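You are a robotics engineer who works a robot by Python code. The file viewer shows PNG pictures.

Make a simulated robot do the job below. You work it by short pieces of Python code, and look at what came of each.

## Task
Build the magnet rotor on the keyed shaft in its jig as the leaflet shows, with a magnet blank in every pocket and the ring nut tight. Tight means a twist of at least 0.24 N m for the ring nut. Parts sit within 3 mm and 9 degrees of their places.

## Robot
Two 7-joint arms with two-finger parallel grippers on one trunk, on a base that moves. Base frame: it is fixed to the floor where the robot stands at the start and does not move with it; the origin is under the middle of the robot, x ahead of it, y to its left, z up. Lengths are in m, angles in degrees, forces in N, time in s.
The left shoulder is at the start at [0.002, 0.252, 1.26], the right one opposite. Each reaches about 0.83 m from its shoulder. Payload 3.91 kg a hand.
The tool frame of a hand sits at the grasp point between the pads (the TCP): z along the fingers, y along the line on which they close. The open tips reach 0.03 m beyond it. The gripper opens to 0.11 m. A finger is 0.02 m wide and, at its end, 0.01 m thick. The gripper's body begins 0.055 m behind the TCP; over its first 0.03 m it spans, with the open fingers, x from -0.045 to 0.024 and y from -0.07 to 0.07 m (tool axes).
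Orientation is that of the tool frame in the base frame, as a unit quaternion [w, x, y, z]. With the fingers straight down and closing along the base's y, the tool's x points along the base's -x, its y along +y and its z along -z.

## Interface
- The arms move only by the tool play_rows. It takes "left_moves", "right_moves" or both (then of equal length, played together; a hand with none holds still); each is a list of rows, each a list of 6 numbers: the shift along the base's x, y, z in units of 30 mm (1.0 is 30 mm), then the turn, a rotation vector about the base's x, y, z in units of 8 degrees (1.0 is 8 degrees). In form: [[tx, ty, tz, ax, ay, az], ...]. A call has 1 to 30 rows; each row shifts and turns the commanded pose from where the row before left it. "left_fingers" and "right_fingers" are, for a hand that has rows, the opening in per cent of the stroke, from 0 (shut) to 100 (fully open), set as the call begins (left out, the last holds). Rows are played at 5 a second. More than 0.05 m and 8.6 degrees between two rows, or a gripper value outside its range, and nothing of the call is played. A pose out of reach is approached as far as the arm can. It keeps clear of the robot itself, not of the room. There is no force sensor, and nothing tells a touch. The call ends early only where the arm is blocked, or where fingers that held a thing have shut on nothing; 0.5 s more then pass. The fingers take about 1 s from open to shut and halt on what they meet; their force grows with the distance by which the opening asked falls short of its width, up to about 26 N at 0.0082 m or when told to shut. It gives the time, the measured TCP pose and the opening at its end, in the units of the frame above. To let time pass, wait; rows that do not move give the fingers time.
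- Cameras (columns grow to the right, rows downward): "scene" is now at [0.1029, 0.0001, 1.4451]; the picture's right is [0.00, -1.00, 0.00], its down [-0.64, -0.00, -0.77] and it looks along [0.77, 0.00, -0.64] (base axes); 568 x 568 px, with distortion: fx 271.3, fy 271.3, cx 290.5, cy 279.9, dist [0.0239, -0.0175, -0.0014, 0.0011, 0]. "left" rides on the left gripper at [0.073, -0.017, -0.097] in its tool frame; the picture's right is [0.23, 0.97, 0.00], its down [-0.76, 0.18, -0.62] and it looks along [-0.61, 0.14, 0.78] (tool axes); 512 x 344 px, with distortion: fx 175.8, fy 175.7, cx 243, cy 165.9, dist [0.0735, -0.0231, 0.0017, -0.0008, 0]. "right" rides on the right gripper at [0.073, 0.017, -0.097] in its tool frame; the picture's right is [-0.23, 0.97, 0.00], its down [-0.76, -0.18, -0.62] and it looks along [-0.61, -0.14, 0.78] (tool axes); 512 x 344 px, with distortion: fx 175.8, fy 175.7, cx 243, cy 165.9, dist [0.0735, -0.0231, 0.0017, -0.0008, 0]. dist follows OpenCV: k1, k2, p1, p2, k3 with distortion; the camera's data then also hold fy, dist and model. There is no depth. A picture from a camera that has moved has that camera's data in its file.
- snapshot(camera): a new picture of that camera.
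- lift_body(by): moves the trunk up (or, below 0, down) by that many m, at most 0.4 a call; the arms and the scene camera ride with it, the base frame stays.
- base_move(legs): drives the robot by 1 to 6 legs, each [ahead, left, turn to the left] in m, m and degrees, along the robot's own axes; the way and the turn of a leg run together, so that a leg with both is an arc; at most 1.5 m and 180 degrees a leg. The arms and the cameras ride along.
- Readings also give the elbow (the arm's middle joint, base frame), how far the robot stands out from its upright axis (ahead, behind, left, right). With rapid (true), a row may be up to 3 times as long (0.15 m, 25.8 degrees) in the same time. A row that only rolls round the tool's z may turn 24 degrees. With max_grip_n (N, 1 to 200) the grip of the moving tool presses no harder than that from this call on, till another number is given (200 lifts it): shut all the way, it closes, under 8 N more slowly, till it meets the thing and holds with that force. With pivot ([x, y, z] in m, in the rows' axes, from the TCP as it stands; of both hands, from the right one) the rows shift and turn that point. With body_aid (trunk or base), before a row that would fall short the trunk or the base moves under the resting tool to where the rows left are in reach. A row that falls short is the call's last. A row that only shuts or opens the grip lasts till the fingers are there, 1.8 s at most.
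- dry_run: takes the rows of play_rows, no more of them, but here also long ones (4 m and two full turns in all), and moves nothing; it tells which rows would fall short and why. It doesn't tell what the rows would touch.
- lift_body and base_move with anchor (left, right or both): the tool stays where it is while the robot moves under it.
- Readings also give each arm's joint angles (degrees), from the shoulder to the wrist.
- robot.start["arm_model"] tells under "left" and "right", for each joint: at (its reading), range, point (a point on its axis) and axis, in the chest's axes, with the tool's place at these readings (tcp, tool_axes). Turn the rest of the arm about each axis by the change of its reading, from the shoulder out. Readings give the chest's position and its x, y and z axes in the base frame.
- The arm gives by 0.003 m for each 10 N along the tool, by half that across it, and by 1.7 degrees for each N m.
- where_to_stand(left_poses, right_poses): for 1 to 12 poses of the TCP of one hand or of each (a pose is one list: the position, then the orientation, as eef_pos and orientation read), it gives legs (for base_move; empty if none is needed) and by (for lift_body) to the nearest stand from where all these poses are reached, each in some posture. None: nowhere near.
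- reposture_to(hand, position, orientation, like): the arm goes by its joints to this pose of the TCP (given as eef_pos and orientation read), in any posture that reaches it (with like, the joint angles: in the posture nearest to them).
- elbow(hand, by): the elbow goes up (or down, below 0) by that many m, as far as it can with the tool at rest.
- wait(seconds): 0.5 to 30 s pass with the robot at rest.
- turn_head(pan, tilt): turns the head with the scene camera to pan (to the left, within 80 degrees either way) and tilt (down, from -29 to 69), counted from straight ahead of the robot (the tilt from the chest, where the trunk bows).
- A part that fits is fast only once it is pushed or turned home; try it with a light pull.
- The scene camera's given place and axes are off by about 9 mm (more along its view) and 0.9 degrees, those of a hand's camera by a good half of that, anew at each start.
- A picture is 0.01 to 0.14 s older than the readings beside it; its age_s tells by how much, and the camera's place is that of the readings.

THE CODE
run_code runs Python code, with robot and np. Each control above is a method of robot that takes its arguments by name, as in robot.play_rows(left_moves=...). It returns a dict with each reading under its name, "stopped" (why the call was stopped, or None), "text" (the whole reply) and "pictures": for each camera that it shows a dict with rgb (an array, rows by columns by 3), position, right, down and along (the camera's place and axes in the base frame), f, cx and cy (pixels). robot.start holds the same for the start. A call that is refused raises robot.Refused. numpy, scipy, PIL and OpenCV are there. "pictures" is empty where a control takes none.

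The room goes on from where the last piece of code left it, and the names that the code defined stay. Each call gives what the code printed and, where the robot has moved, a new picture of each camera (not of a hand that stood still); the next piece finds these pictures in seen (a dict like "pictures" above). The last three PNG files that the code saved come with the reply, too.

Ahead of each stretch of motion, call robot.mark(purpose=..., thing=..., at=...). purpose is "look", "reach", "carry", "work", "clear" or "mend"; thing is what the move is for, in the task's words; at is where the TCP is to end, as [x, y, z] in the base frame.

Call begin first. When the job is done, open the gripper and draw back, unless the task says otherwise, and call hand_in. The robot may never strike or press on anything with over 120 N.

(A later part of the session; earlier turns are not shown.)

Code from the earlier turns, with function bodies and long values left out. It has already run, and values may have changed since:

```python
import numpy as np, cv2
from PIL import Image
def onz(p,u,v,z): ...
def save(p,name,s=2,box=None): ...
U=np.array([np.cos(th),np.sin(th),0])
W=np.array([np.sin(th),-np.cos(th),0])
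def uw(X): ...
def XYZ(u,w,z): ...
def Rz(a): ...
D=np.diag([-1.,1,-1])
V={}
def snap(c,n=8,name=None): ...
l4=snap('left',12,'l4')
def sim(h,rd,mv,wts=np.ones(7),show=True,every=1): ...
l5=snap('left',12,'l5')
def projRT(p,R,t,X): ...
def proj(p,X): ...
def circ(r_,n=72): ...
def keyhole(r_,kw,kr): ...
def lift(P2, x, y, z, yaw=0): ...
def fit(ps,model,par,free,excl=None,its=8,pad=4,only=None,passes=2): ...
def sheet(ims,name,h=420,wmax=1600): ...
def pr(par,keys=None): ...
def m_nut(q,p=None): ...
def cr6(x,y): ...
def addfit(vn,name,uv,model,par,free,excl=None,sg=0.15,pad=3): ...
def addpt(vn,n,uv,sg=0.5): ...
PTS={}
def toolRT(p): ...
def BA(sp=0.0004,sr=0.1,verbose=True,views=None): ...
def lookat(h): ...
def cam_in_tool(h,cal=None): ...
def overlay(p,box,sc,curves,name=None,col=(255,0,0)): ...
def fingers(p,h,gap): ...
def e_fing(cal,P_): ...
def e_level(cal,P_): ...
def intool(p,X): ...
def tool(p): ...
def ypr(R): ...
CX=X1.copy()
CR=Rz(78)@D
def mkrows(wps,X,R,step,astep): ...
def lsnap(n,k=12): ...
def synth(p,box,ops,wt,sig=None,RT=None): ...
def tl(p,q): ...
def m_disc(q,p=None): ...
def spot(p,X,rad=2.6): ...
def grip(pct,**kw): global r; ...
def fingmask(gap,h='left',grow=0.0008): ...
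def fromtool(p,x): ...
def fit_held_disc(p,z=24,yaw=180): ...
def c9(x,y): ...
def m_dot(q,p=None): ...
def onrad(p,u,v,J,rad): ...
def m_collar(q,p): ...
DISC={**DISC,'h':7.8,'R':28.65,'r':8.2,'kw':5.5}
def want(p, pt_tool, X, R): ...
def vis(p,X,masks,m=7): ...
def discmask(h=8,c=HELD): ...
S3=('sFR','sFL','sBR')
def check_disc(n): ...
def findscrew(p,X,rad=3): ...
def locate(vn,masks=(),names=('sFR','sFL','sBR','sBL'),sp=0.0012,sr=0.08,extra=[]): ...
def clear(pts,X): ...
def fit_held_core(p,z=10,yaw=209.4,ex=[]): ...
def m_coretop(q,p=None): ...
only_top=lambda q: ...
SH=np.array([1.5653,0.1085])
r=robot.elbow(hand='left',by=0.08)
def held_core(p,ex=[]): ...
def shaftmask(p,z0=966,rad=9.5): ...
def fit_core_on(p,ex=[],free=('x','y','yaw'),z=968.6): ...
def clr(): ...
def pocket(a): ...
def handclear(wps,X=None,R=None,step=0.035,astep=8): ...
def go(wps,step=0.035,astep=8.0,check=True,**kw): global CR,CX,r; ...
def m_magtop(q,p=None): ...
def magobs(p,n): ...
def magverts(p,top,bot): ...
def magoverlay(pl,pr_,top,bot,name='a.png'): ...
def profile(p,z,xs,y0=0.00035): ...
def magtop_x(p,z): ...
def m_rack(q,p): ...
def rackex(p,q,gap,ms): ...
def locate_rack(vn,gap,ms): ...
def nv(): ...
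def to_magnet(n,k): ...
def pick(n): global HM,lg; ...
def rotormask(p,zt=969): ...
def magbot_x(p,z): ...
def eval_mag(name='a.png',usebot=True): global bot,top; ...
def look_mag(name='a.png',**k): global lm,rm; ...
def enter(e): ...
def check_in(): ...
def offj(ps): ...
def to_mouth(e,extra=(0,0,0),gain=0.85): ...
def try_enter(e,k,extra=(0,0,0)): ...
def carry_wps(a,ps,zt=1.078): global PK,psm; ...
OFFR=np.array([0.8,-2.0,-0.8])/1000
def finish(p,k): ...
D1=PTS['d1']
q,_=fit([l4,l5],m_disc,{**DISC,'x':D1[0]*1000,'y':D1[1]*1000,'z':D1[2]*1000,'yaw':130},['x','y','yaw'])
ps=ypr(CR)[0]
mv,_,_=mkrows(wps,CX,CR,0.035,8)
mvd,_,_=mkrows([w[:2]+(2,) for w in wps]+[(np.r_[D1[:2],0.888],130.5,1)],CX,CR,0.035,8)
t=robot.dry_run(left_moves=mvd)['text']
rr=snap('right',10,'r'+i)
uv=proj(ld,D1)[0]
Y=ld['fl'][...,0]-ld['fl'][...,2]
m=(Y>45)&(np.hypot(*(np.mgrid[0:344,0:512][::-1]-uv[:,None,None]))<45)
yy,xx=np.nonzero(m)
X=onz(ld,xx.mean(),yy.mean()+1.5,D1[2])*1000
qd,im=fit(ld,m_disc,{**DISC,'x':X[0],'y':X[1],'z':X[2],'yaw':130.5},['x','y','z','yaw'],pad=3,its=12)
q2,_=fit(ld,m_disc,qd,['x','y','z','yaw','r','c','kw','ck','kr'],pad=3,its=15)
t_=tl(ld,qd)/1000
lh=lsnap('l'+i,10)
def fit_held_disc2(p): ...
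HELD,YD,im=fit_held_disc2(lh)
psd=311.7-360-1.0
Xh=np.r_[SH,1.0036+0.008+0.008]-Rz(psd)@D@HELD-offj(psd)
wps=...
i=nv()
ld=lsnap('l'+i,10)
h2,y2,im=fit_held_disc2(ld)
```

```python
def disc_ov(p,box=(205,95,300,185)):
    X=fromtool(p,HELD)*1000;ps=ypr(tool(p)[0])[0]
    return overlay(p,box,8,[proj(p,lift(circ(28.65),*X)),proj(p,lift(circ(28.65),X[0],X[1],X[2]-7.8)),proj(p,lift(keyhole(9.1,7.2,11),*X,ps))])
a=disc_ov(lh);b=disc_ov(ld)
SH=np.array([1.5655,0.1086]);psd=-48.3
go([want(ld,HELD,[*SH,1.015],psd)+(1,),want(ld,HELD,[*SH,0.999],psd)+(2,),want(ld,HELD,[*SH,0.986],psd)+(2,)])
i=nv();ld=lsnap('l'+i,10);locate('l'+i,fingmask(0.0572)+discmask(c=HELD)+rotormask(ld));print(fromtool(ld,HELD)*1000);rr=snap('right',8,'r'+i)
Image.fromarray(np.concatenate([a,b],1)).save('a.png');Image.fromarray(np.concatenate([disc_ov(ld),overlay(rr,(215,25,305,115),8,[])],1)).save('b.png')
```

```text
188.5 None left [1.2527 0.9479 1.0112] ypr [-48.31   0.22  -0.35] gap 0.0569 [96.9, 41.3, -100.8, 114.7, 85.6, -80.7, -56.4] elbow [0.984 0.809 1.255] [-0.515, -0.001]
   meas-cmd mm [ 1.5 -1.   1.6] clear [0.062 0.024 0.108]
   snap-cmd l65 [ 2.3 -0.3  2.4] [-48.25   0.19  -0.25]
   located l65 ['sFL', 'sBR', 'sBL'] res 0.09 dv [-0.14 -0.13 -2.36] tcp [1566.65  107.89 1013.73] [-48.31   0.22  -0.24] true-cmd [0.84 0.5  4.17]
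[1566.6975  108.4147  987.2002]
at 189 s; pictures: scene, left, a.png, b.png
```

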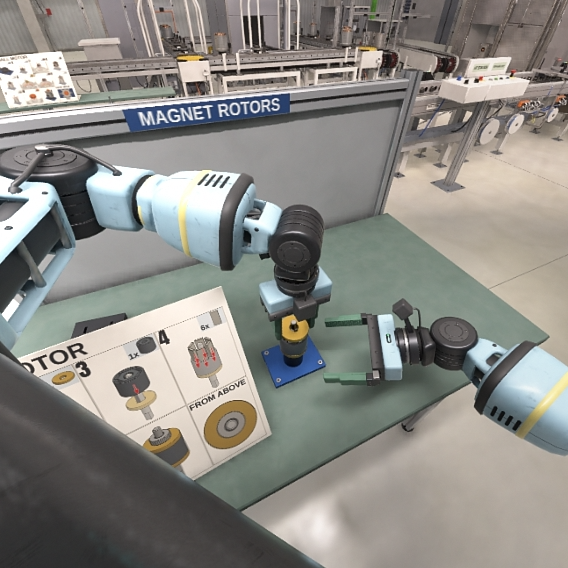

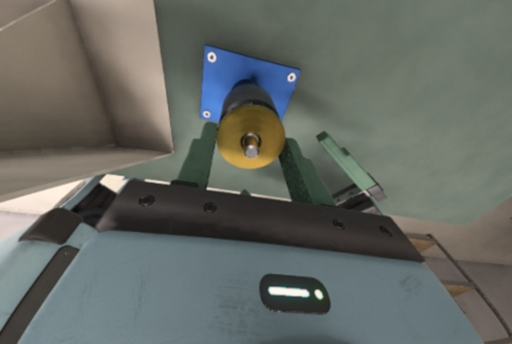

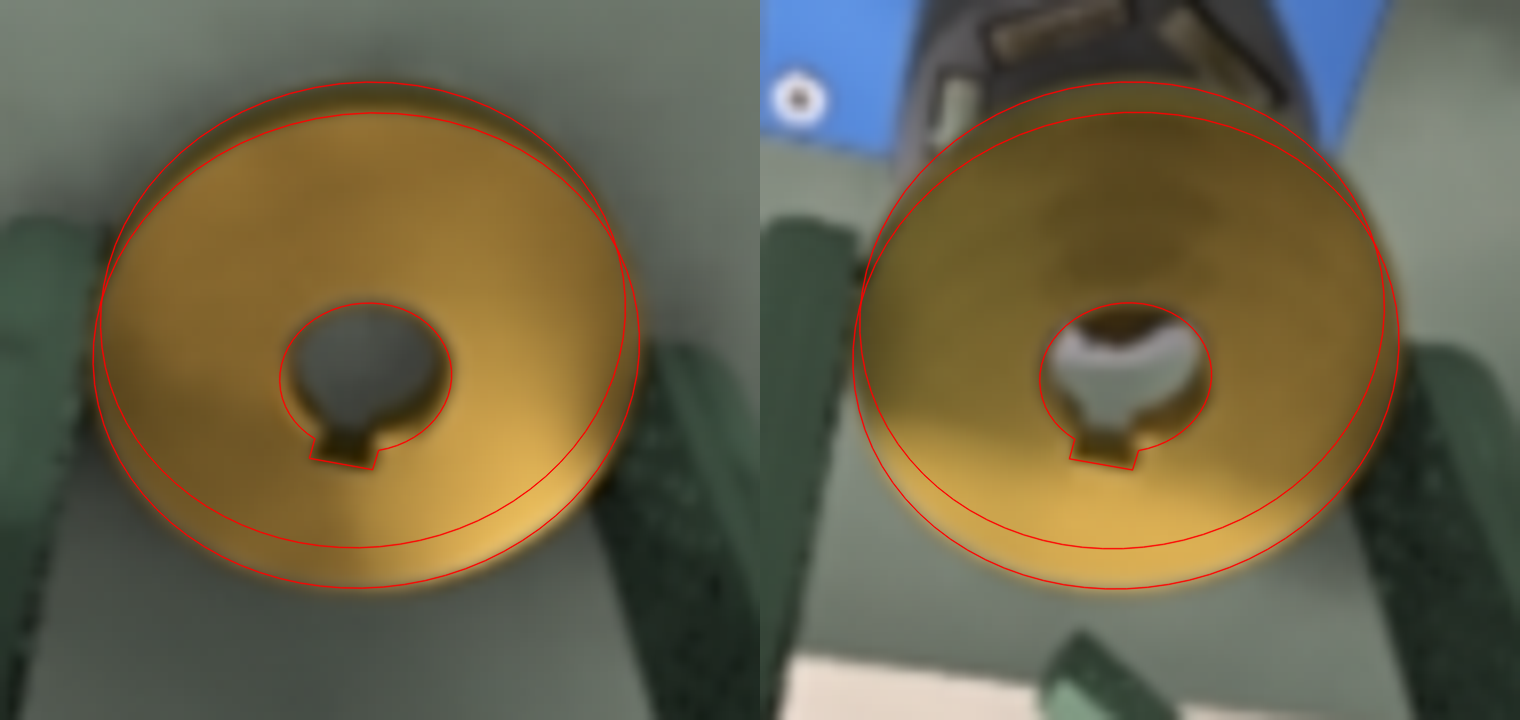

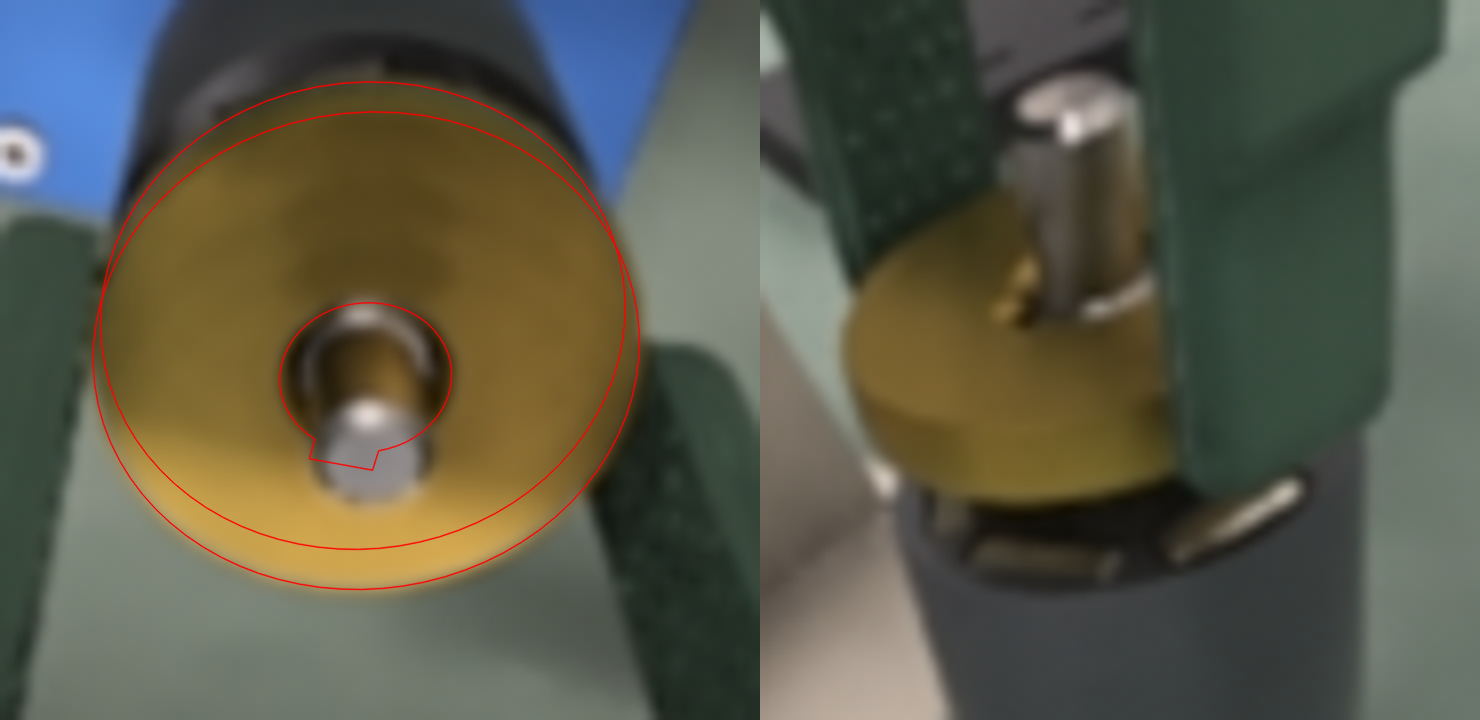

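```python
d=np.array([-0.0009,0.0001,0])
go([(CX+d+[0,0,-0.002],CR,1),(CX+d+[0,0,-0.0113],CR,3)])
i=nv();ld=lsnap('l'+i,10);locate('l'+i,fingmask(0.0572)+discmask(c=HELD)+rotormask(ld));print(fromtool(ld,HELD)*1000);rr=snap('right',8,'r'+i)
Image.fromarray(np.concatenate([disc_ov(ld),overlay(rr,(215,25,305,115),8,[])],1)).save('b.png')
```

```text
189.5 None left [1.2517 0.9459 1.0008] ypr [-48.41   0.16  -0.2 ] gap 0.0569 [95.8, 41.5, -101.3, 114.5, 84.3, -79.7, -56.7] elbow [0.985 0.808 1.253] [-0.515, -0.001]
   meas-cmd mm [ 0.3 -0.2  2.5] clear [0.059 0.016 0.108]
   snap-cmd l66 [ 0.8 -0.5  2.7] [-48.36   0.14  -0.18]
   located l66 ['sBR', 'sBL'] res 0.04 dv [ 0.89  0.22 -1.58] tcp [1565.59  108.26 1002.33] [-48.36   0.16  -0.16] true-cmd [0.68 0.77 4.07]
[1565.6894  108.7877  975.7965]
at 190 s; pictures: scene, left, b.png
```

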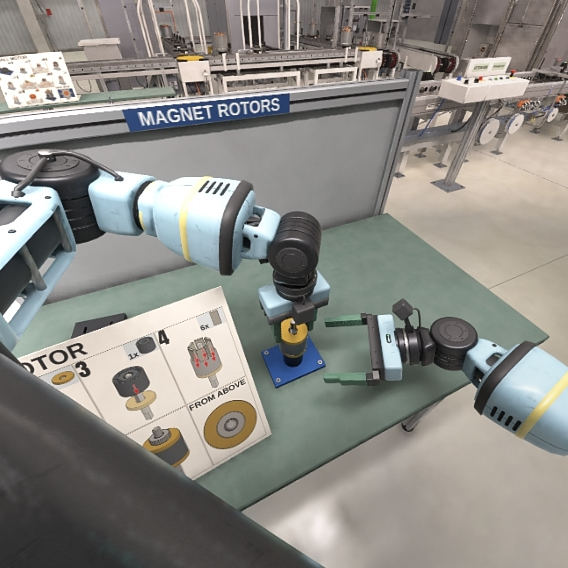

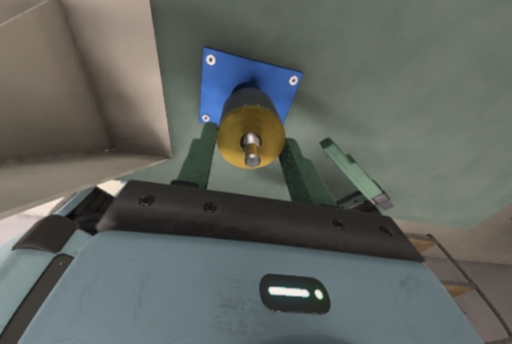

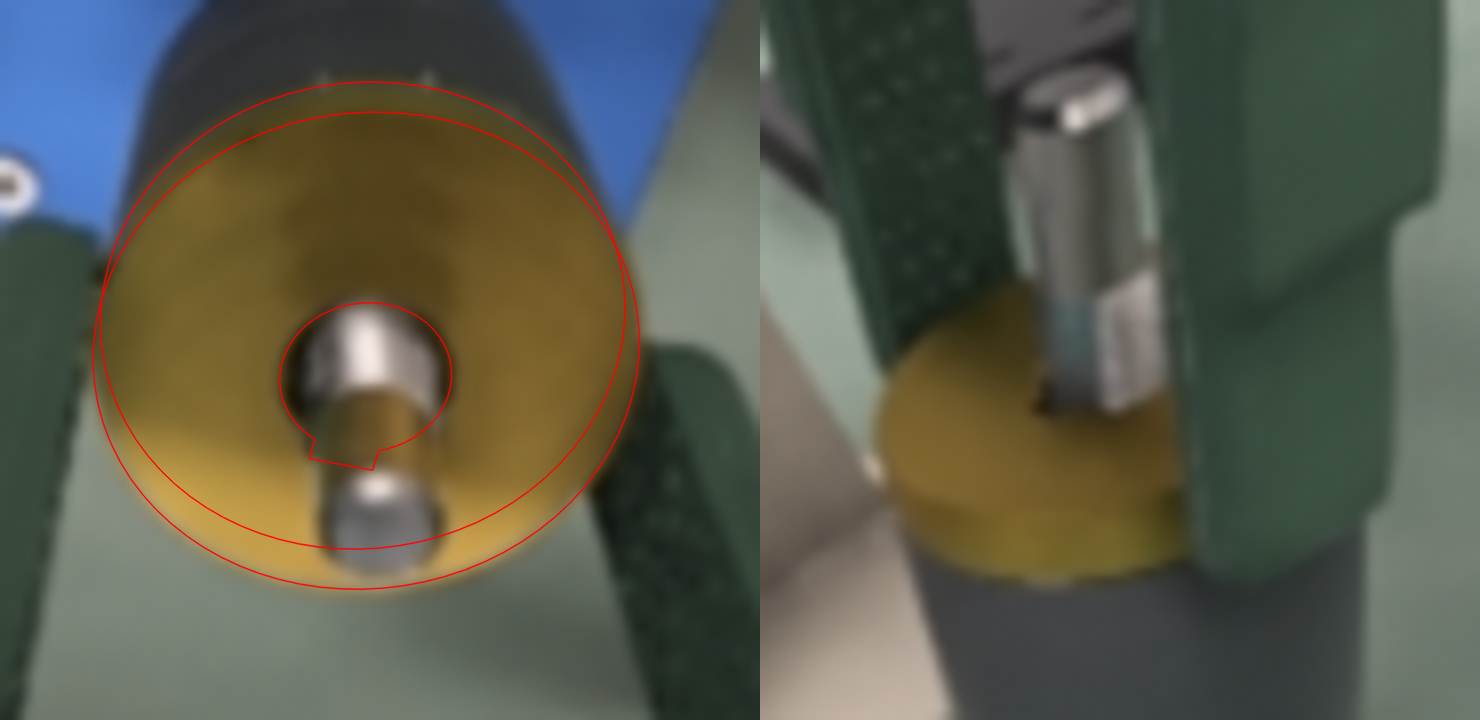

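```python
A_=[];b_=[]
for n,p in V.items():
    if p['cam']=='left' and 'cmd' in p and 'dv' in p and np.linalg.norm(p['cmd'][0][:2]-SH)<0.05:
        Rt,t=tool(p);A_+=[np.c_[np.eye(2),Rt[:2,:2]]];b_+=[(t-p['cmd'][0])[:2]*1000]
sol=np.linalg.lstsq(np.concatenate(A_),np.concatenate(b_),rcond=None)[0];print('offset, eccentricity',sol,np.std(np.concatenate(A_)@sol-np.concatenate(b_)))
robot.mark(purpose="clear",thing="second end disc",at=[*SH,1.05])
grip(65)
N=PTS['nut'];psn=-30
wps=[(np.r_[CX[:2],1.046],psd,2),(XYZ(1.245,0.86,1.05),-46,3),(XYZ(1.15,0.80,1.02),-40,3),(np.r_[N[:2],0.95]+0.015*U-0.01*W-OFFR,-32,4),(np.r_[N[:2],0.91]-OFFR,psn,2)]
print(handclear(wps+[(wps[-1][0]-[0,0,0.02],psn,1)]))
robot.mark(purpose="reach",thing="ring nut",at=[N[0],N[1],0.89])
go(wps[:2]);go(wps[2:],left_fingers=44)
i=nv();ln=lsnap('l'+i,10);rr=snap('right',12,'r'+i);locate('r'+i,names=S3);rD=rr;save(rr,'c.png',8,(200,20,320,150));save(ln,'b.png',10,(195,90,305,180))
```

```text
offset, eccentricity [ 0.5386 -1.289   1.1751  0.7435] 0.7475780037053259
190.2 None left [1.2518 0.9462 1.0011] ypr [-48.31   0.12  -0.3 ] gap 0.0718 [95.6, 41.6, -101.3, 114.5, 84.2, -79.6, -56.8] elbow [0.983 0.808 1.252] [-0.515, -0.001]
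[0.035 0.035 0.035 0.033 0.034 0.038 0.048 0.044 0.037 0.035 0.035 0.036
 0.036 0.035 0.035]
191.7 None left [1.2467 0.8591 1.052 ] ypr [-46.41  -0.05  -0.11] gap 0.0718 [100.5, 48.2, -98.1, 105.6, 91.1, -84.3, -71.1] elbow [0.944 0.803 1.272] [-0.515, -0.001]
   meas-cmd mm [0.7 1.8 2. ] clear [0.072 0.08  0.125]
194.0 None left [1.0291 0.8347 0.9116] ypr [-29.91   0.06   0.22] gap 0.0478 [84.0, 81.9, -107.6, 122.9, 70.7, -66.0, -66.3] elbow [0.751 0.838 1.236] [-0.515, -0.001]
   meas-cmd mm [ 0.7 -2.1  0.8] clear [0.051 0.048 0.111]
   snap-cmd l67 [ 1.  -4.2  0.8] [-29.8   -0.01   0.18]
   located r67 ['sFR', 'sFL', 'sBR'] res 0.08 dv [ 0.92  0.86 -0.07] tcp [1661.64  107.73  964.86] [12.48 74.71  1.44] true-cmd
at 194 s; pictures: scene, left, c.png, b.png
```

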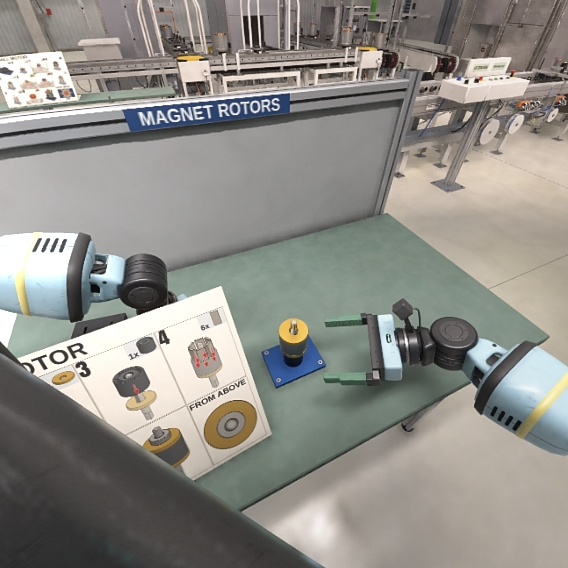

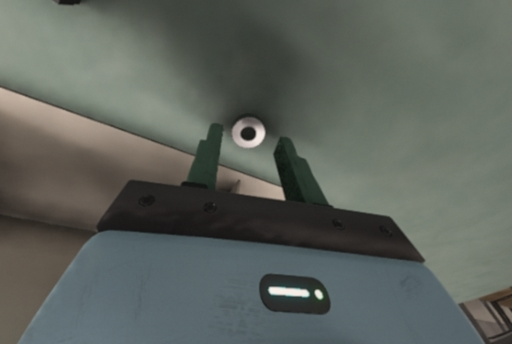

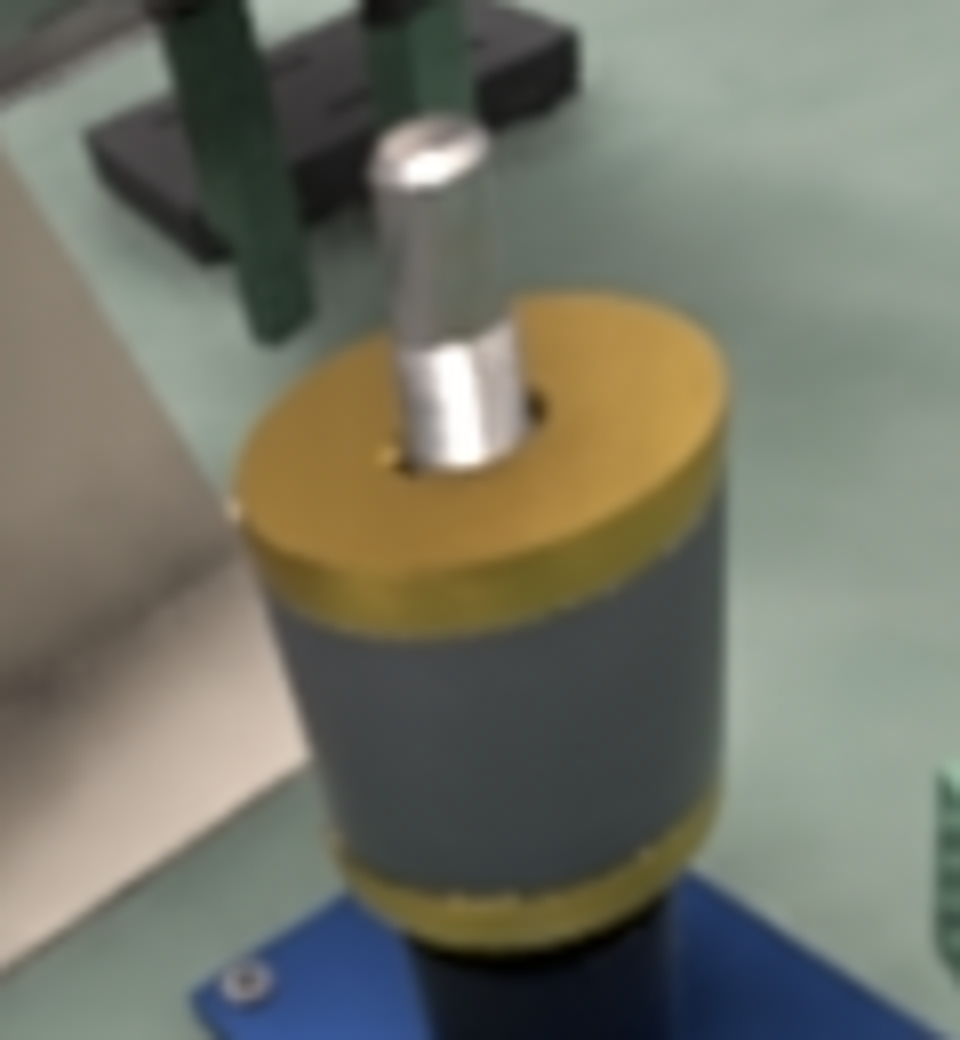

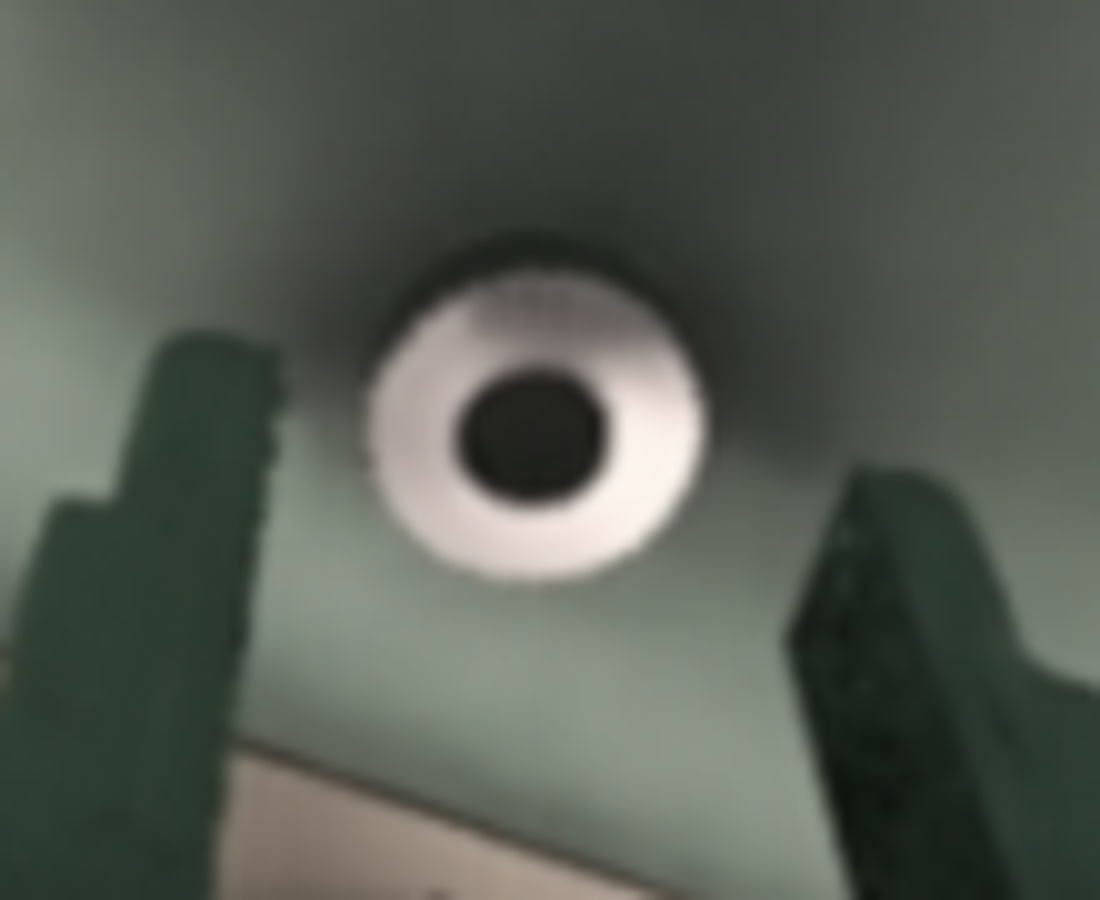

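```python
X=onz(ln,248,133,N[2])*1000
qn,im=fit(ln,m_nut,dict(x=X[0],y=X[1],z=X[2],h=10,R=15.5,r=7.3),['x','y','R','r','h'],pad=3,its=12);print(pr(qn),tl(ln,qn))
t_=tl(ln,qn)/1000
assert 0.040<t_[2]<0.046
go([(CX+CR@(t_-[-0.0008,0.0003,0.0218]),psn,2)]);grip(0)
i=nv();lh=lsnap('l'+i,10);gapn=r['left_finger_gap']
def fit_held_nut(p,z,free=('x','y'),ex=[],R=None):
    X=fromtool(p,[-0.0008,0.0003,z])*1000
    q,im=fit(p,m_nut,{**qn,'x':X[0],'y':X[1],'z':X[2],'R':R or qn['R']},list(free),pad=2,excl=fingmask(gapn,grow=0.0003)+ex,its=12);print('   held nut',tl(p,q),pr(q,free));return q,im
zr=tool(lh)[1][2]-N[2];print(zr)
q,im=fit_held_nut(lh,zr,('x','y','R'));q,im2=fit_held_nut(lh,zr,('x','y','z'));sheet(im+im2,'a.png',700)
```

```text
{'x': 1324.93, 'y': 42.35, 'z': 868.66, 'h': 11.37, 'R': 15.36, 'r': 7.53, 'rms': 4.09} [-0.7  -0.64 42.91]
194.7 None left [1.0301 0.8336 0.891 ] ypr [-30.02   0.03   0.11] gap 0.0478 [81.7, 80.2, -108.5, 120.5, 69.0, -63.1, -66.0] elbow [0.757 0.836 1.225] [-0.515, -0.001]
   meas-cmd mm [1.3 0.2 1.3] clear [0.047 0.051 0.12 ]
195.3 None left [1.0302 0.8335 0.8909] ypr [-30.02   0.03   0.11] gap 0.0309 [81.6, 80.2, -108.5, 120.5, 69.0, -63.1, -66.0] elbow [0.759 0.839 1.23 ] [-0.515, -0.001]
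   snap-cmd l68 [ 1.4 -0.8  2.4] [-29.89  -0.03   0.18]
0.02343431676055152
   held nut [-3.04  0.46 23.44] {'x': 1327.37, 'y': 44.64, 'R': 15.75, 'rms': 3.87}
   held nut [-0.99 -0.25 20.2 ] {'x': 1325.23, 'y': 45.04, 'z': 871.9, 'rms': 3.68}
at 195 s; pictures: scene, left, a.png
```

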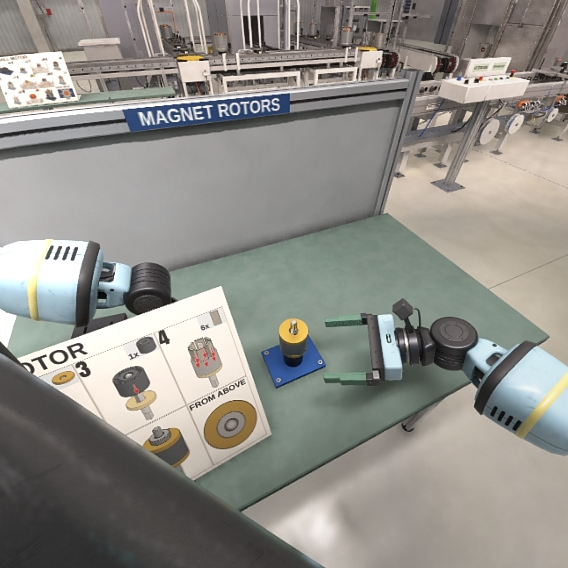

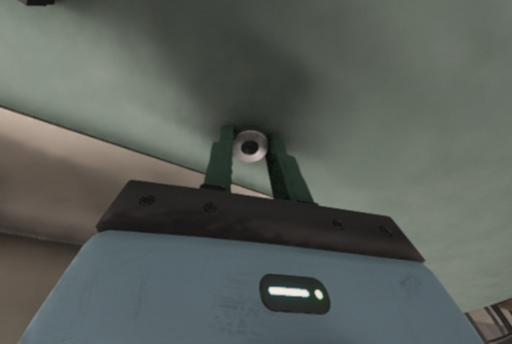

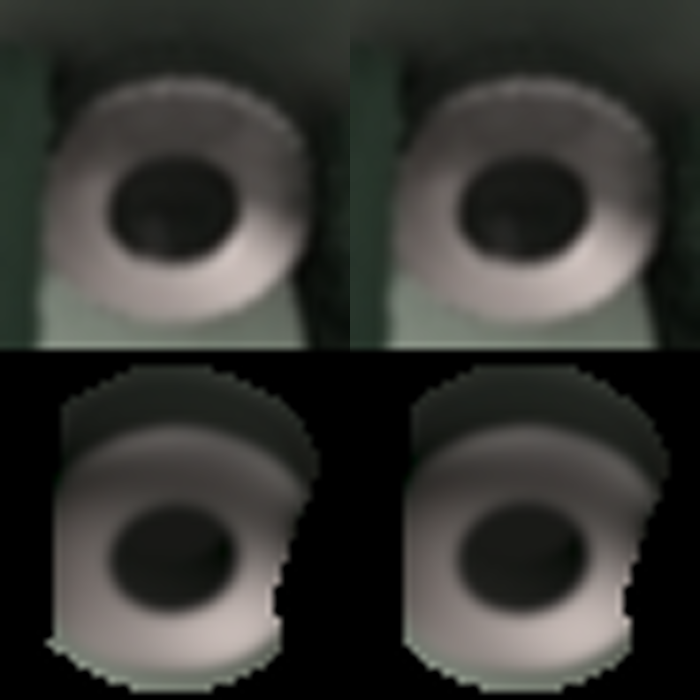

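```python
HN=np.array([-0.0027,0.0004,0.0229]);NH=0.0105;HNB=HN+[0,0,NH];ps0=-14
def offj(ps): return np.array([0.5,-1.3,1.5])/1000+Rz(ps)@D@np.array([1.2,0.7,0])/1000
Xh=np.r_[SH,1.0036+0.007]-Rz(ps0)@D@HNB-offj(ps0)
wps=[(CX+[0,0,0.05]-0.005*W,psn,2),(XYZ(1.15,0.80,1.03),-25,5),(XYZ(1.25,0.86,1.06),-18,4),(np.r_[Xh[:2],1.062],ps0,3),(Xh,ps0,2)]
print(handclear(wps+[(Xh-[0,0,0.035],ps0,2),(Xh-[0,0,0.035],-160)]))
robot.mark(purpose="carry",thing="ring nut",at=[*SH,1.02])
go(wps)
def nutmask(): return [cv2.convexHull(projRT(l4,*cam_in_tool('left'),np.r_[lift(circ(16),*(HN*1000)),lift(circ(16),*(HNB*1000))]).astype(np.float32))[:,0]]
def nut_ov(p,box=(215,105,285,175),sc=10):
    X=fromtool(lnn,HN)*1000
    return overlay(p,box,sc,[proj(p,lift(circ(15.6),*X)),proj(p,lift(circ(15.6),X[0],X[1],X[2]-NH*1000)),proj(p,lift(circ(7.5),*X))])
def look_nut():
    global lnn,rr
    i=nv();lnn=lsnap('l'+i,10);locate('l'+i,fingmask(gapn)+nutmask()+rotormask(lnn,977));rr=snap('right',10,'r'+i);locate('r'+i,names=S3)
    print('   nut bottom',np.round(fromtool(lnn,HNB)*1000,2))
    Image.fromarray(np.concatenate([nut_ov(lnn),nut_ov(rr,(215,15,300,85))],1)).save('b.png')
look_nut()
```

```text
[0.036 0.039 0.037 0.034 0.029 0.027 0.032 0.047 0.034 0.034 0.05  0.043
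 0.034 0.034 0.038 0.036 0.034 0.033 0.032 0.031 0.032 0.035 0.034 0.027
 0.023 0.022 0.023 0.024 0.03  0.039 0.048 0.054 0.059 0.061 0.058 0.052
 0.044]
199.0 None left [1.2501 0.9436 1.0458] ypr [-14.25   0.01   0.11] gap 0.0309 [99.6, 42.8, -98.1, 115.6, 89.3, -83.6, -23.5] elbow [0.975 0.808 1.271] [-0.515, -0.001]
   meas-cmd mm [-0.8 -1.2  3.3] clear [0.072 0.051 0.106]
   snap-cmd l69 [-0.5 -0.4  4.8] [-14.2    0.07   0.2 ]
   located l69 ['sFL', 'sBR', 'sBL'] res 0.12 dv [ 0.59 -1.18 -0.93] tcp [1561.26  109.49 1047.23] [-14.21   0.11   0.22] true-cmd [-2.02  0.29  4.73]
   located r69 ['sFR', 'sFL', 'sBR'] res 0.07 dv [ 0.93  0.86 -0.09] tcp [1661.75  107.87  964.87] [12.48 74.71  1.45] true-cmd 
   nut bottom [1563.94  109.35 1013.83]
at 199 s; pictures: scene, left, b.png
```

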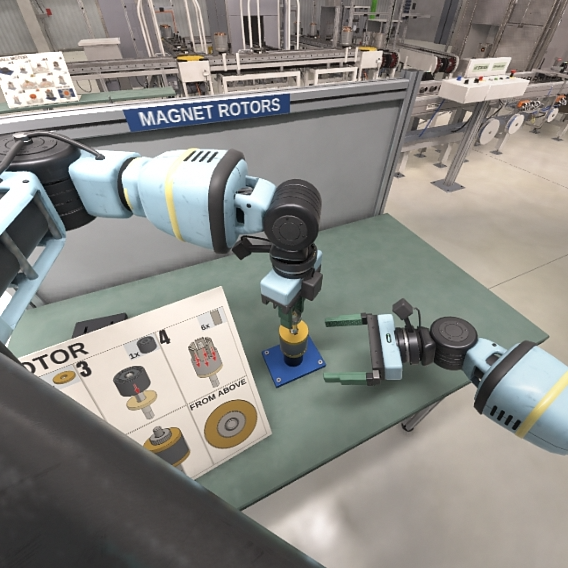

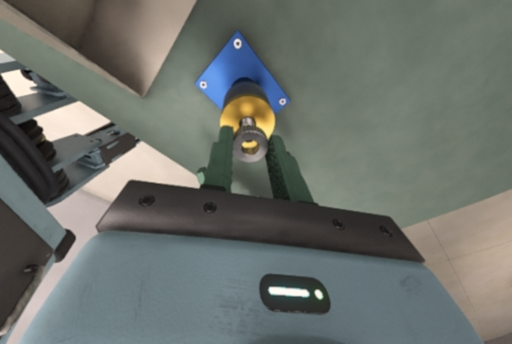

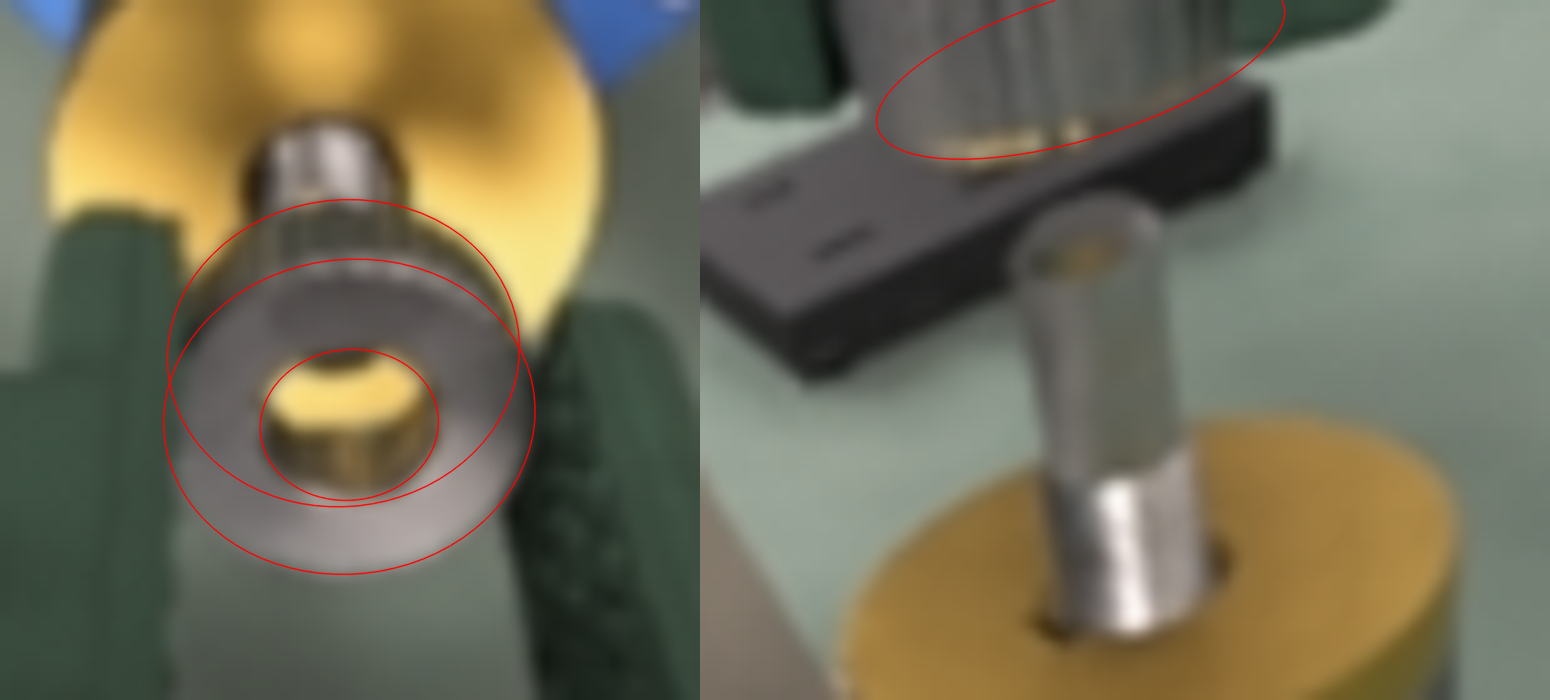

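```python
NH=0.0112;HNB=HN+[0,0,NH]
e_=np.r_[SH,0]-fromtool(lnn,HNB);d=np.r_[e_[:2]*0.8,0];z=-e_[2]
go([(CX+d+[0,0,1.007-z],CR,1),(CX+d+[0,0,0.990-z],CR,4)]);look_nut()
```

```text
200.3 None left [1.2527 0.9455 1.0223] ypr [-14.25   0.01   0.11] gap 0.0309 [97.1, 42.3, -99.3, 115.1, 86.4, -81.7, -23.0] elbow [0.978 0.807 1.258] [-0.515, -0.001]
   meas-cmd mm [ 1.2 -0.3  2.9] clear [0.065 0.032 0.107]
   snap-cmd l70 [-1.  -1.1  3.2] [-14.14  -0.02   0.18]
   located l70 ['sFL', 'sBR', 'sBL'] res 0.09 dv [ 1.11 -0.05 -1.19] tcp [1562.77  108.66 1023.47] [-14.19  -0.     0.22] true-cmd [-1.75  0.07  4.1 ]
   located r70 ['sFR', 'sFL', 'sBR'] res 0.05 dv [ 0.88  0.82 -0.  ] tcp [1661.7   107.85  964.63] [12.49 74.7   1.43] true-cmd 
   nut bottom [1565.52  108.51  989.37]
at 200 s; pictures: scene, left, b.png
```

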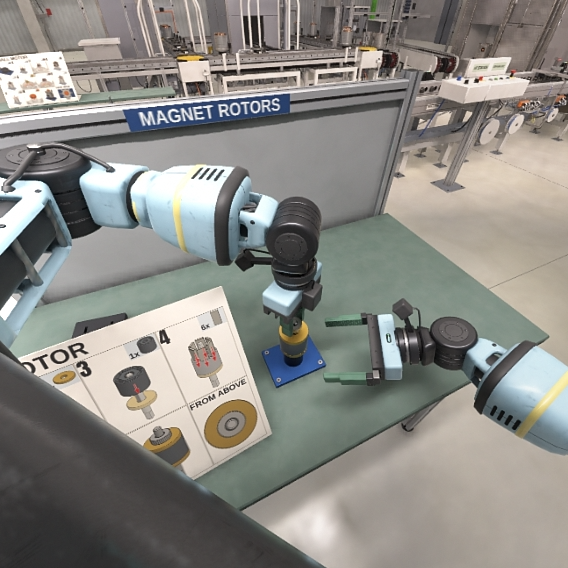

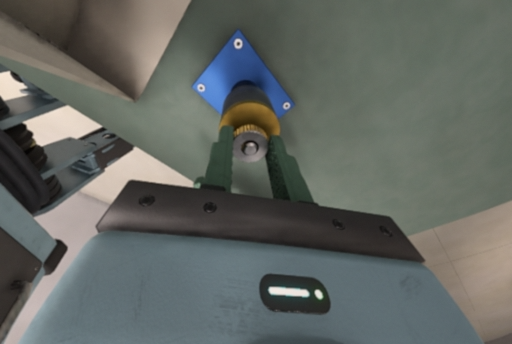

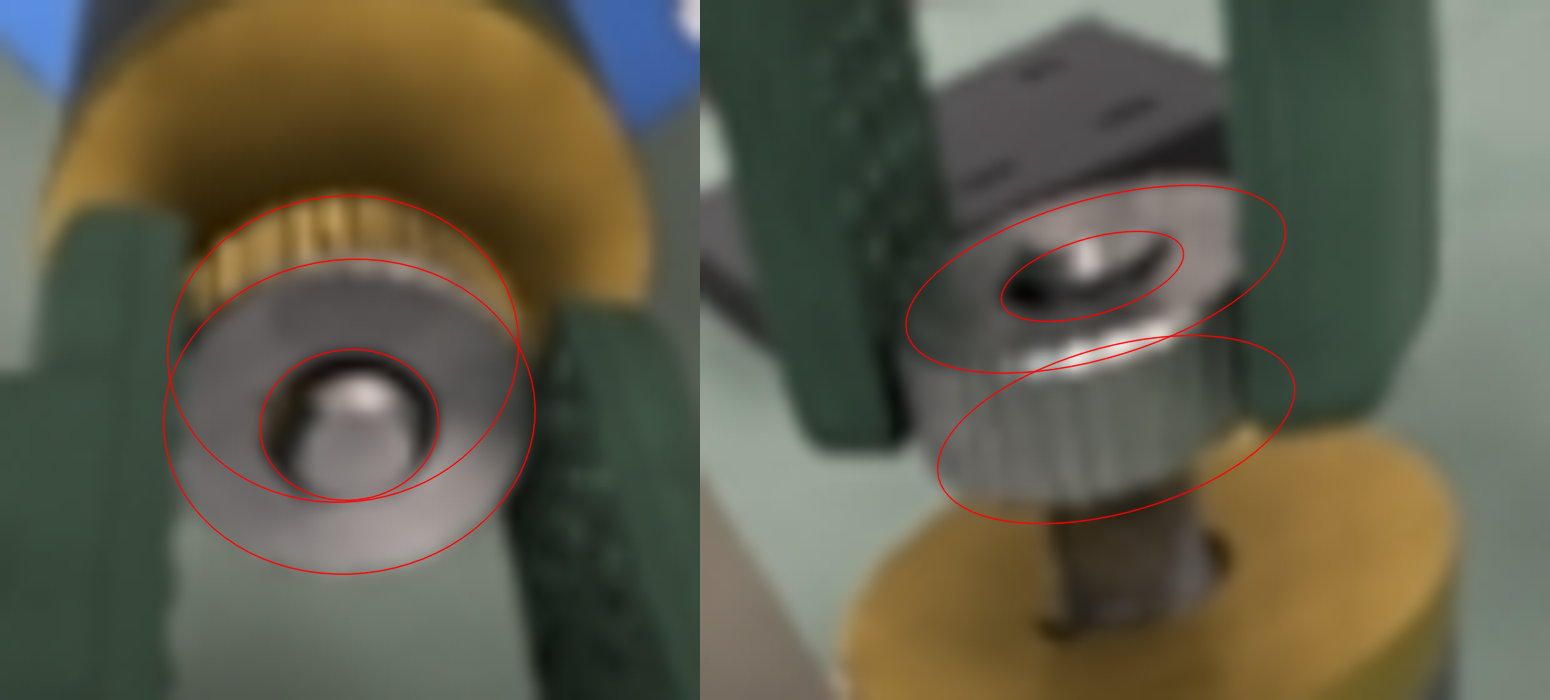

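```python
robot.mark(purpose="work",thing="ring nut",at=[*SH,1.01])
go([(CX+[0,0,-0.0045],CR,2)]);look_nut()
```

```text
201.0 None left [1.2503 0.9439 1.0179] ypr [-14.36   0.01   0.11] gap 0.0309 [96.6, 42.2, -99.5, 114.8, 85.9, -81.4, -23.2] elbow [0.981 0.809 1.257] [-0.515, -0.001]
   meas-cmd mm [-1.6 -0.7  3. ] clear [0.063 0.029 0.108]
   snap-cmd l71 [0.3 1.8 5.3] [-14.21   0.03   0.15]
   located l71 ['sFL', 'sBR', 'sBL'] res 0.14 dv [-0.89 -2.25 -0.5 ] tcp [1562.68  109.56 1019.14] [-14.23   0.07   0.14] true-cmd [-1.84  0.97  4.26]
   located r71 ['sFR', 'sFL', 'sBR'] res 0.06 dv [ 0.87  0.73 -0.17] tcp [1661.68  107.88  964.75] [12.44 74.72  1.39] true-cmd 
   nut bottom [1565.38  109.37  985.03]
at 201 s; pictures: scene, left, b.png
```

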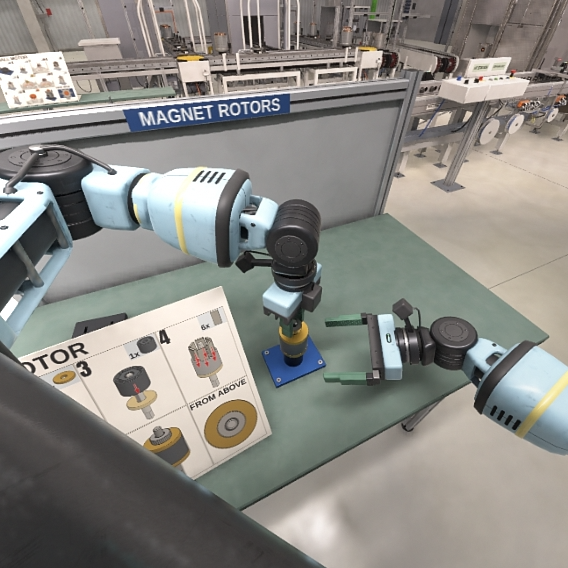

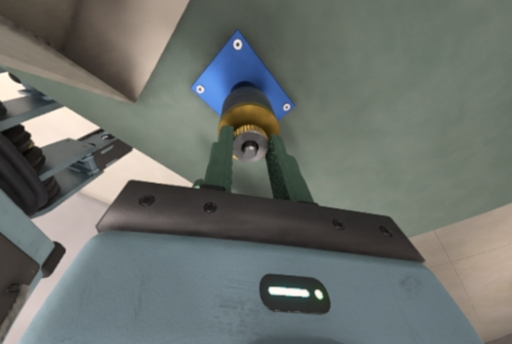

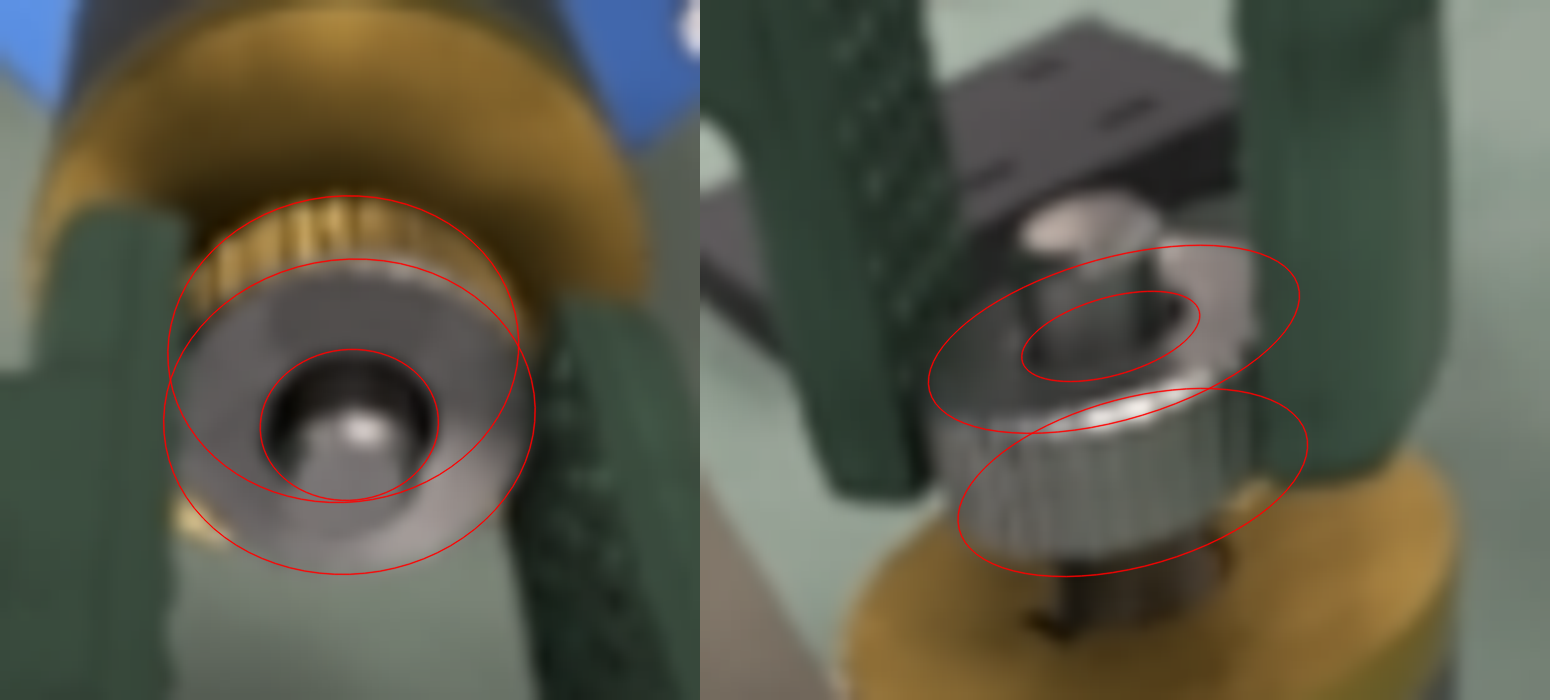

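```python
go([(CX+[0,-0.0004,-0.0045],CR,2)]);look_nut()
```

```text
201.8 None left [1.2523 0.9431 1.0122] ypr [-14.14   0.     0.  ] gap 0.0309 [97.4, 42.0, -101.0, 114.8, 85.9, -80.2, -22.9] elbow [0.979 0.809 1.257] [-0.515, -0.001]
   meas-cmd mm [-0.7  1.6  1.8] clear [0.063 0.026 0.108]
   snap-cmd l72 [0.1 0.3 3.5] [-14.08   0.01   0.11]
   located l72 ['sFL', 'sBR', 'sBL'] res 0.17 dv [ 0.77 -1.09 -0.97] tcp [1563.11  109.29 1013.88] [-14.16   0.04   0.15] true-cmd [-1.42  1.1   3.51]
   located r72 ['sFR', 'sFL', 'sBR'] res 0.04 dv [ 0.87  0.79 -0.22] tcp [1661.88  107.95  964.72] [12.43 74.7   1.41] true-cmd 
   nut bottom [1565.82  109.11  979.78]
at 202 s; pictures: scene, left, b.png
```

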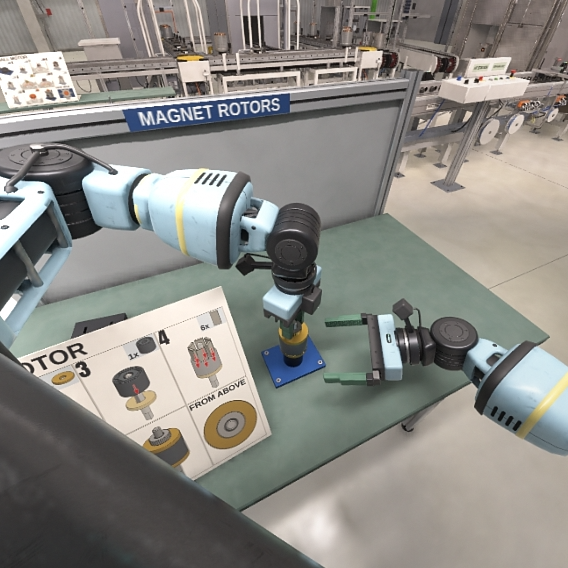

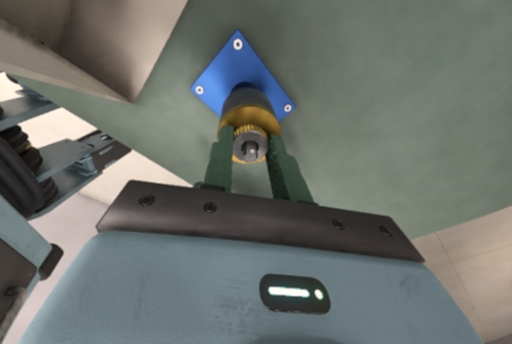

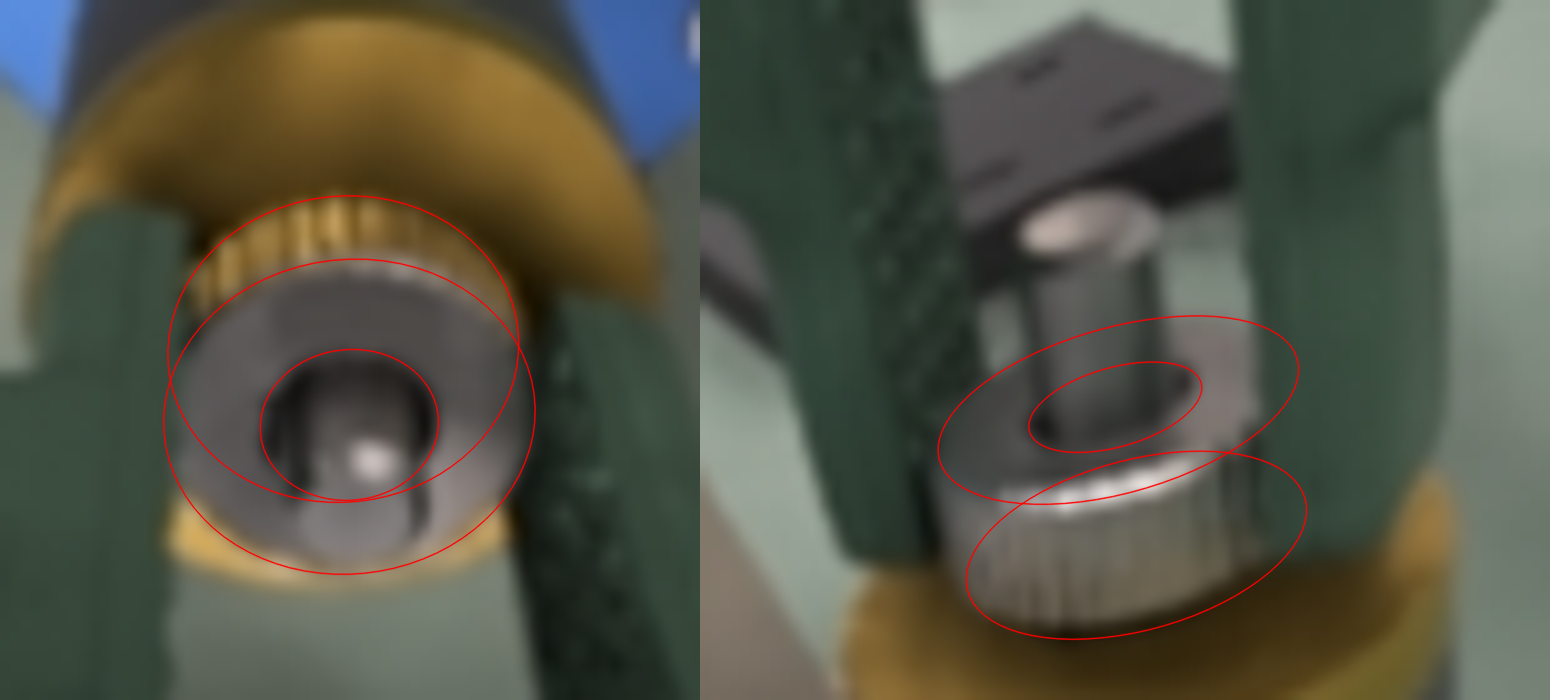

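```python
go([(CX+[0,-0.0002,-0.003],CR,2)]);look_nut()
```

```text
202.3 None left [1.2523 0.9433 1.0121] ypr [-14.14   0.13   0.1 ] gap 0.0309 [97.3, 41.9, -101.0, 114.7, 85.8, -80.2, -23.0] elbow [0.98  0.81  1.258] [-0.515, -0.001]
   meas-cmd mm [-0.5  1.7  4.7] clear [0.064 0.027 0.108]
   snap-cmd l73 [0.3 0.4 6.5] [-14.08   0.06   0.15]
   located l73 ['sFL', 'sBR', 'sBL'] res 0.17 dv [ 0.77 -1.17 -1.02] tcp [1563.23  109.16 1013.91] [-14.17   0.09   0.19] true-cmd [-1.29  1.17  6.54]
   located r73 ['sFR', 'sFL', 'sBR'] res 0.03 dv [ 0.95  0.63 -0.3 ] tcp [1661.66  107.56  965.07] [12.57 74.71  1.53] true-cmd 
   nut bottom [1565.92  109.01  979.81]
at 202 s; pictures: scene, b.png
```

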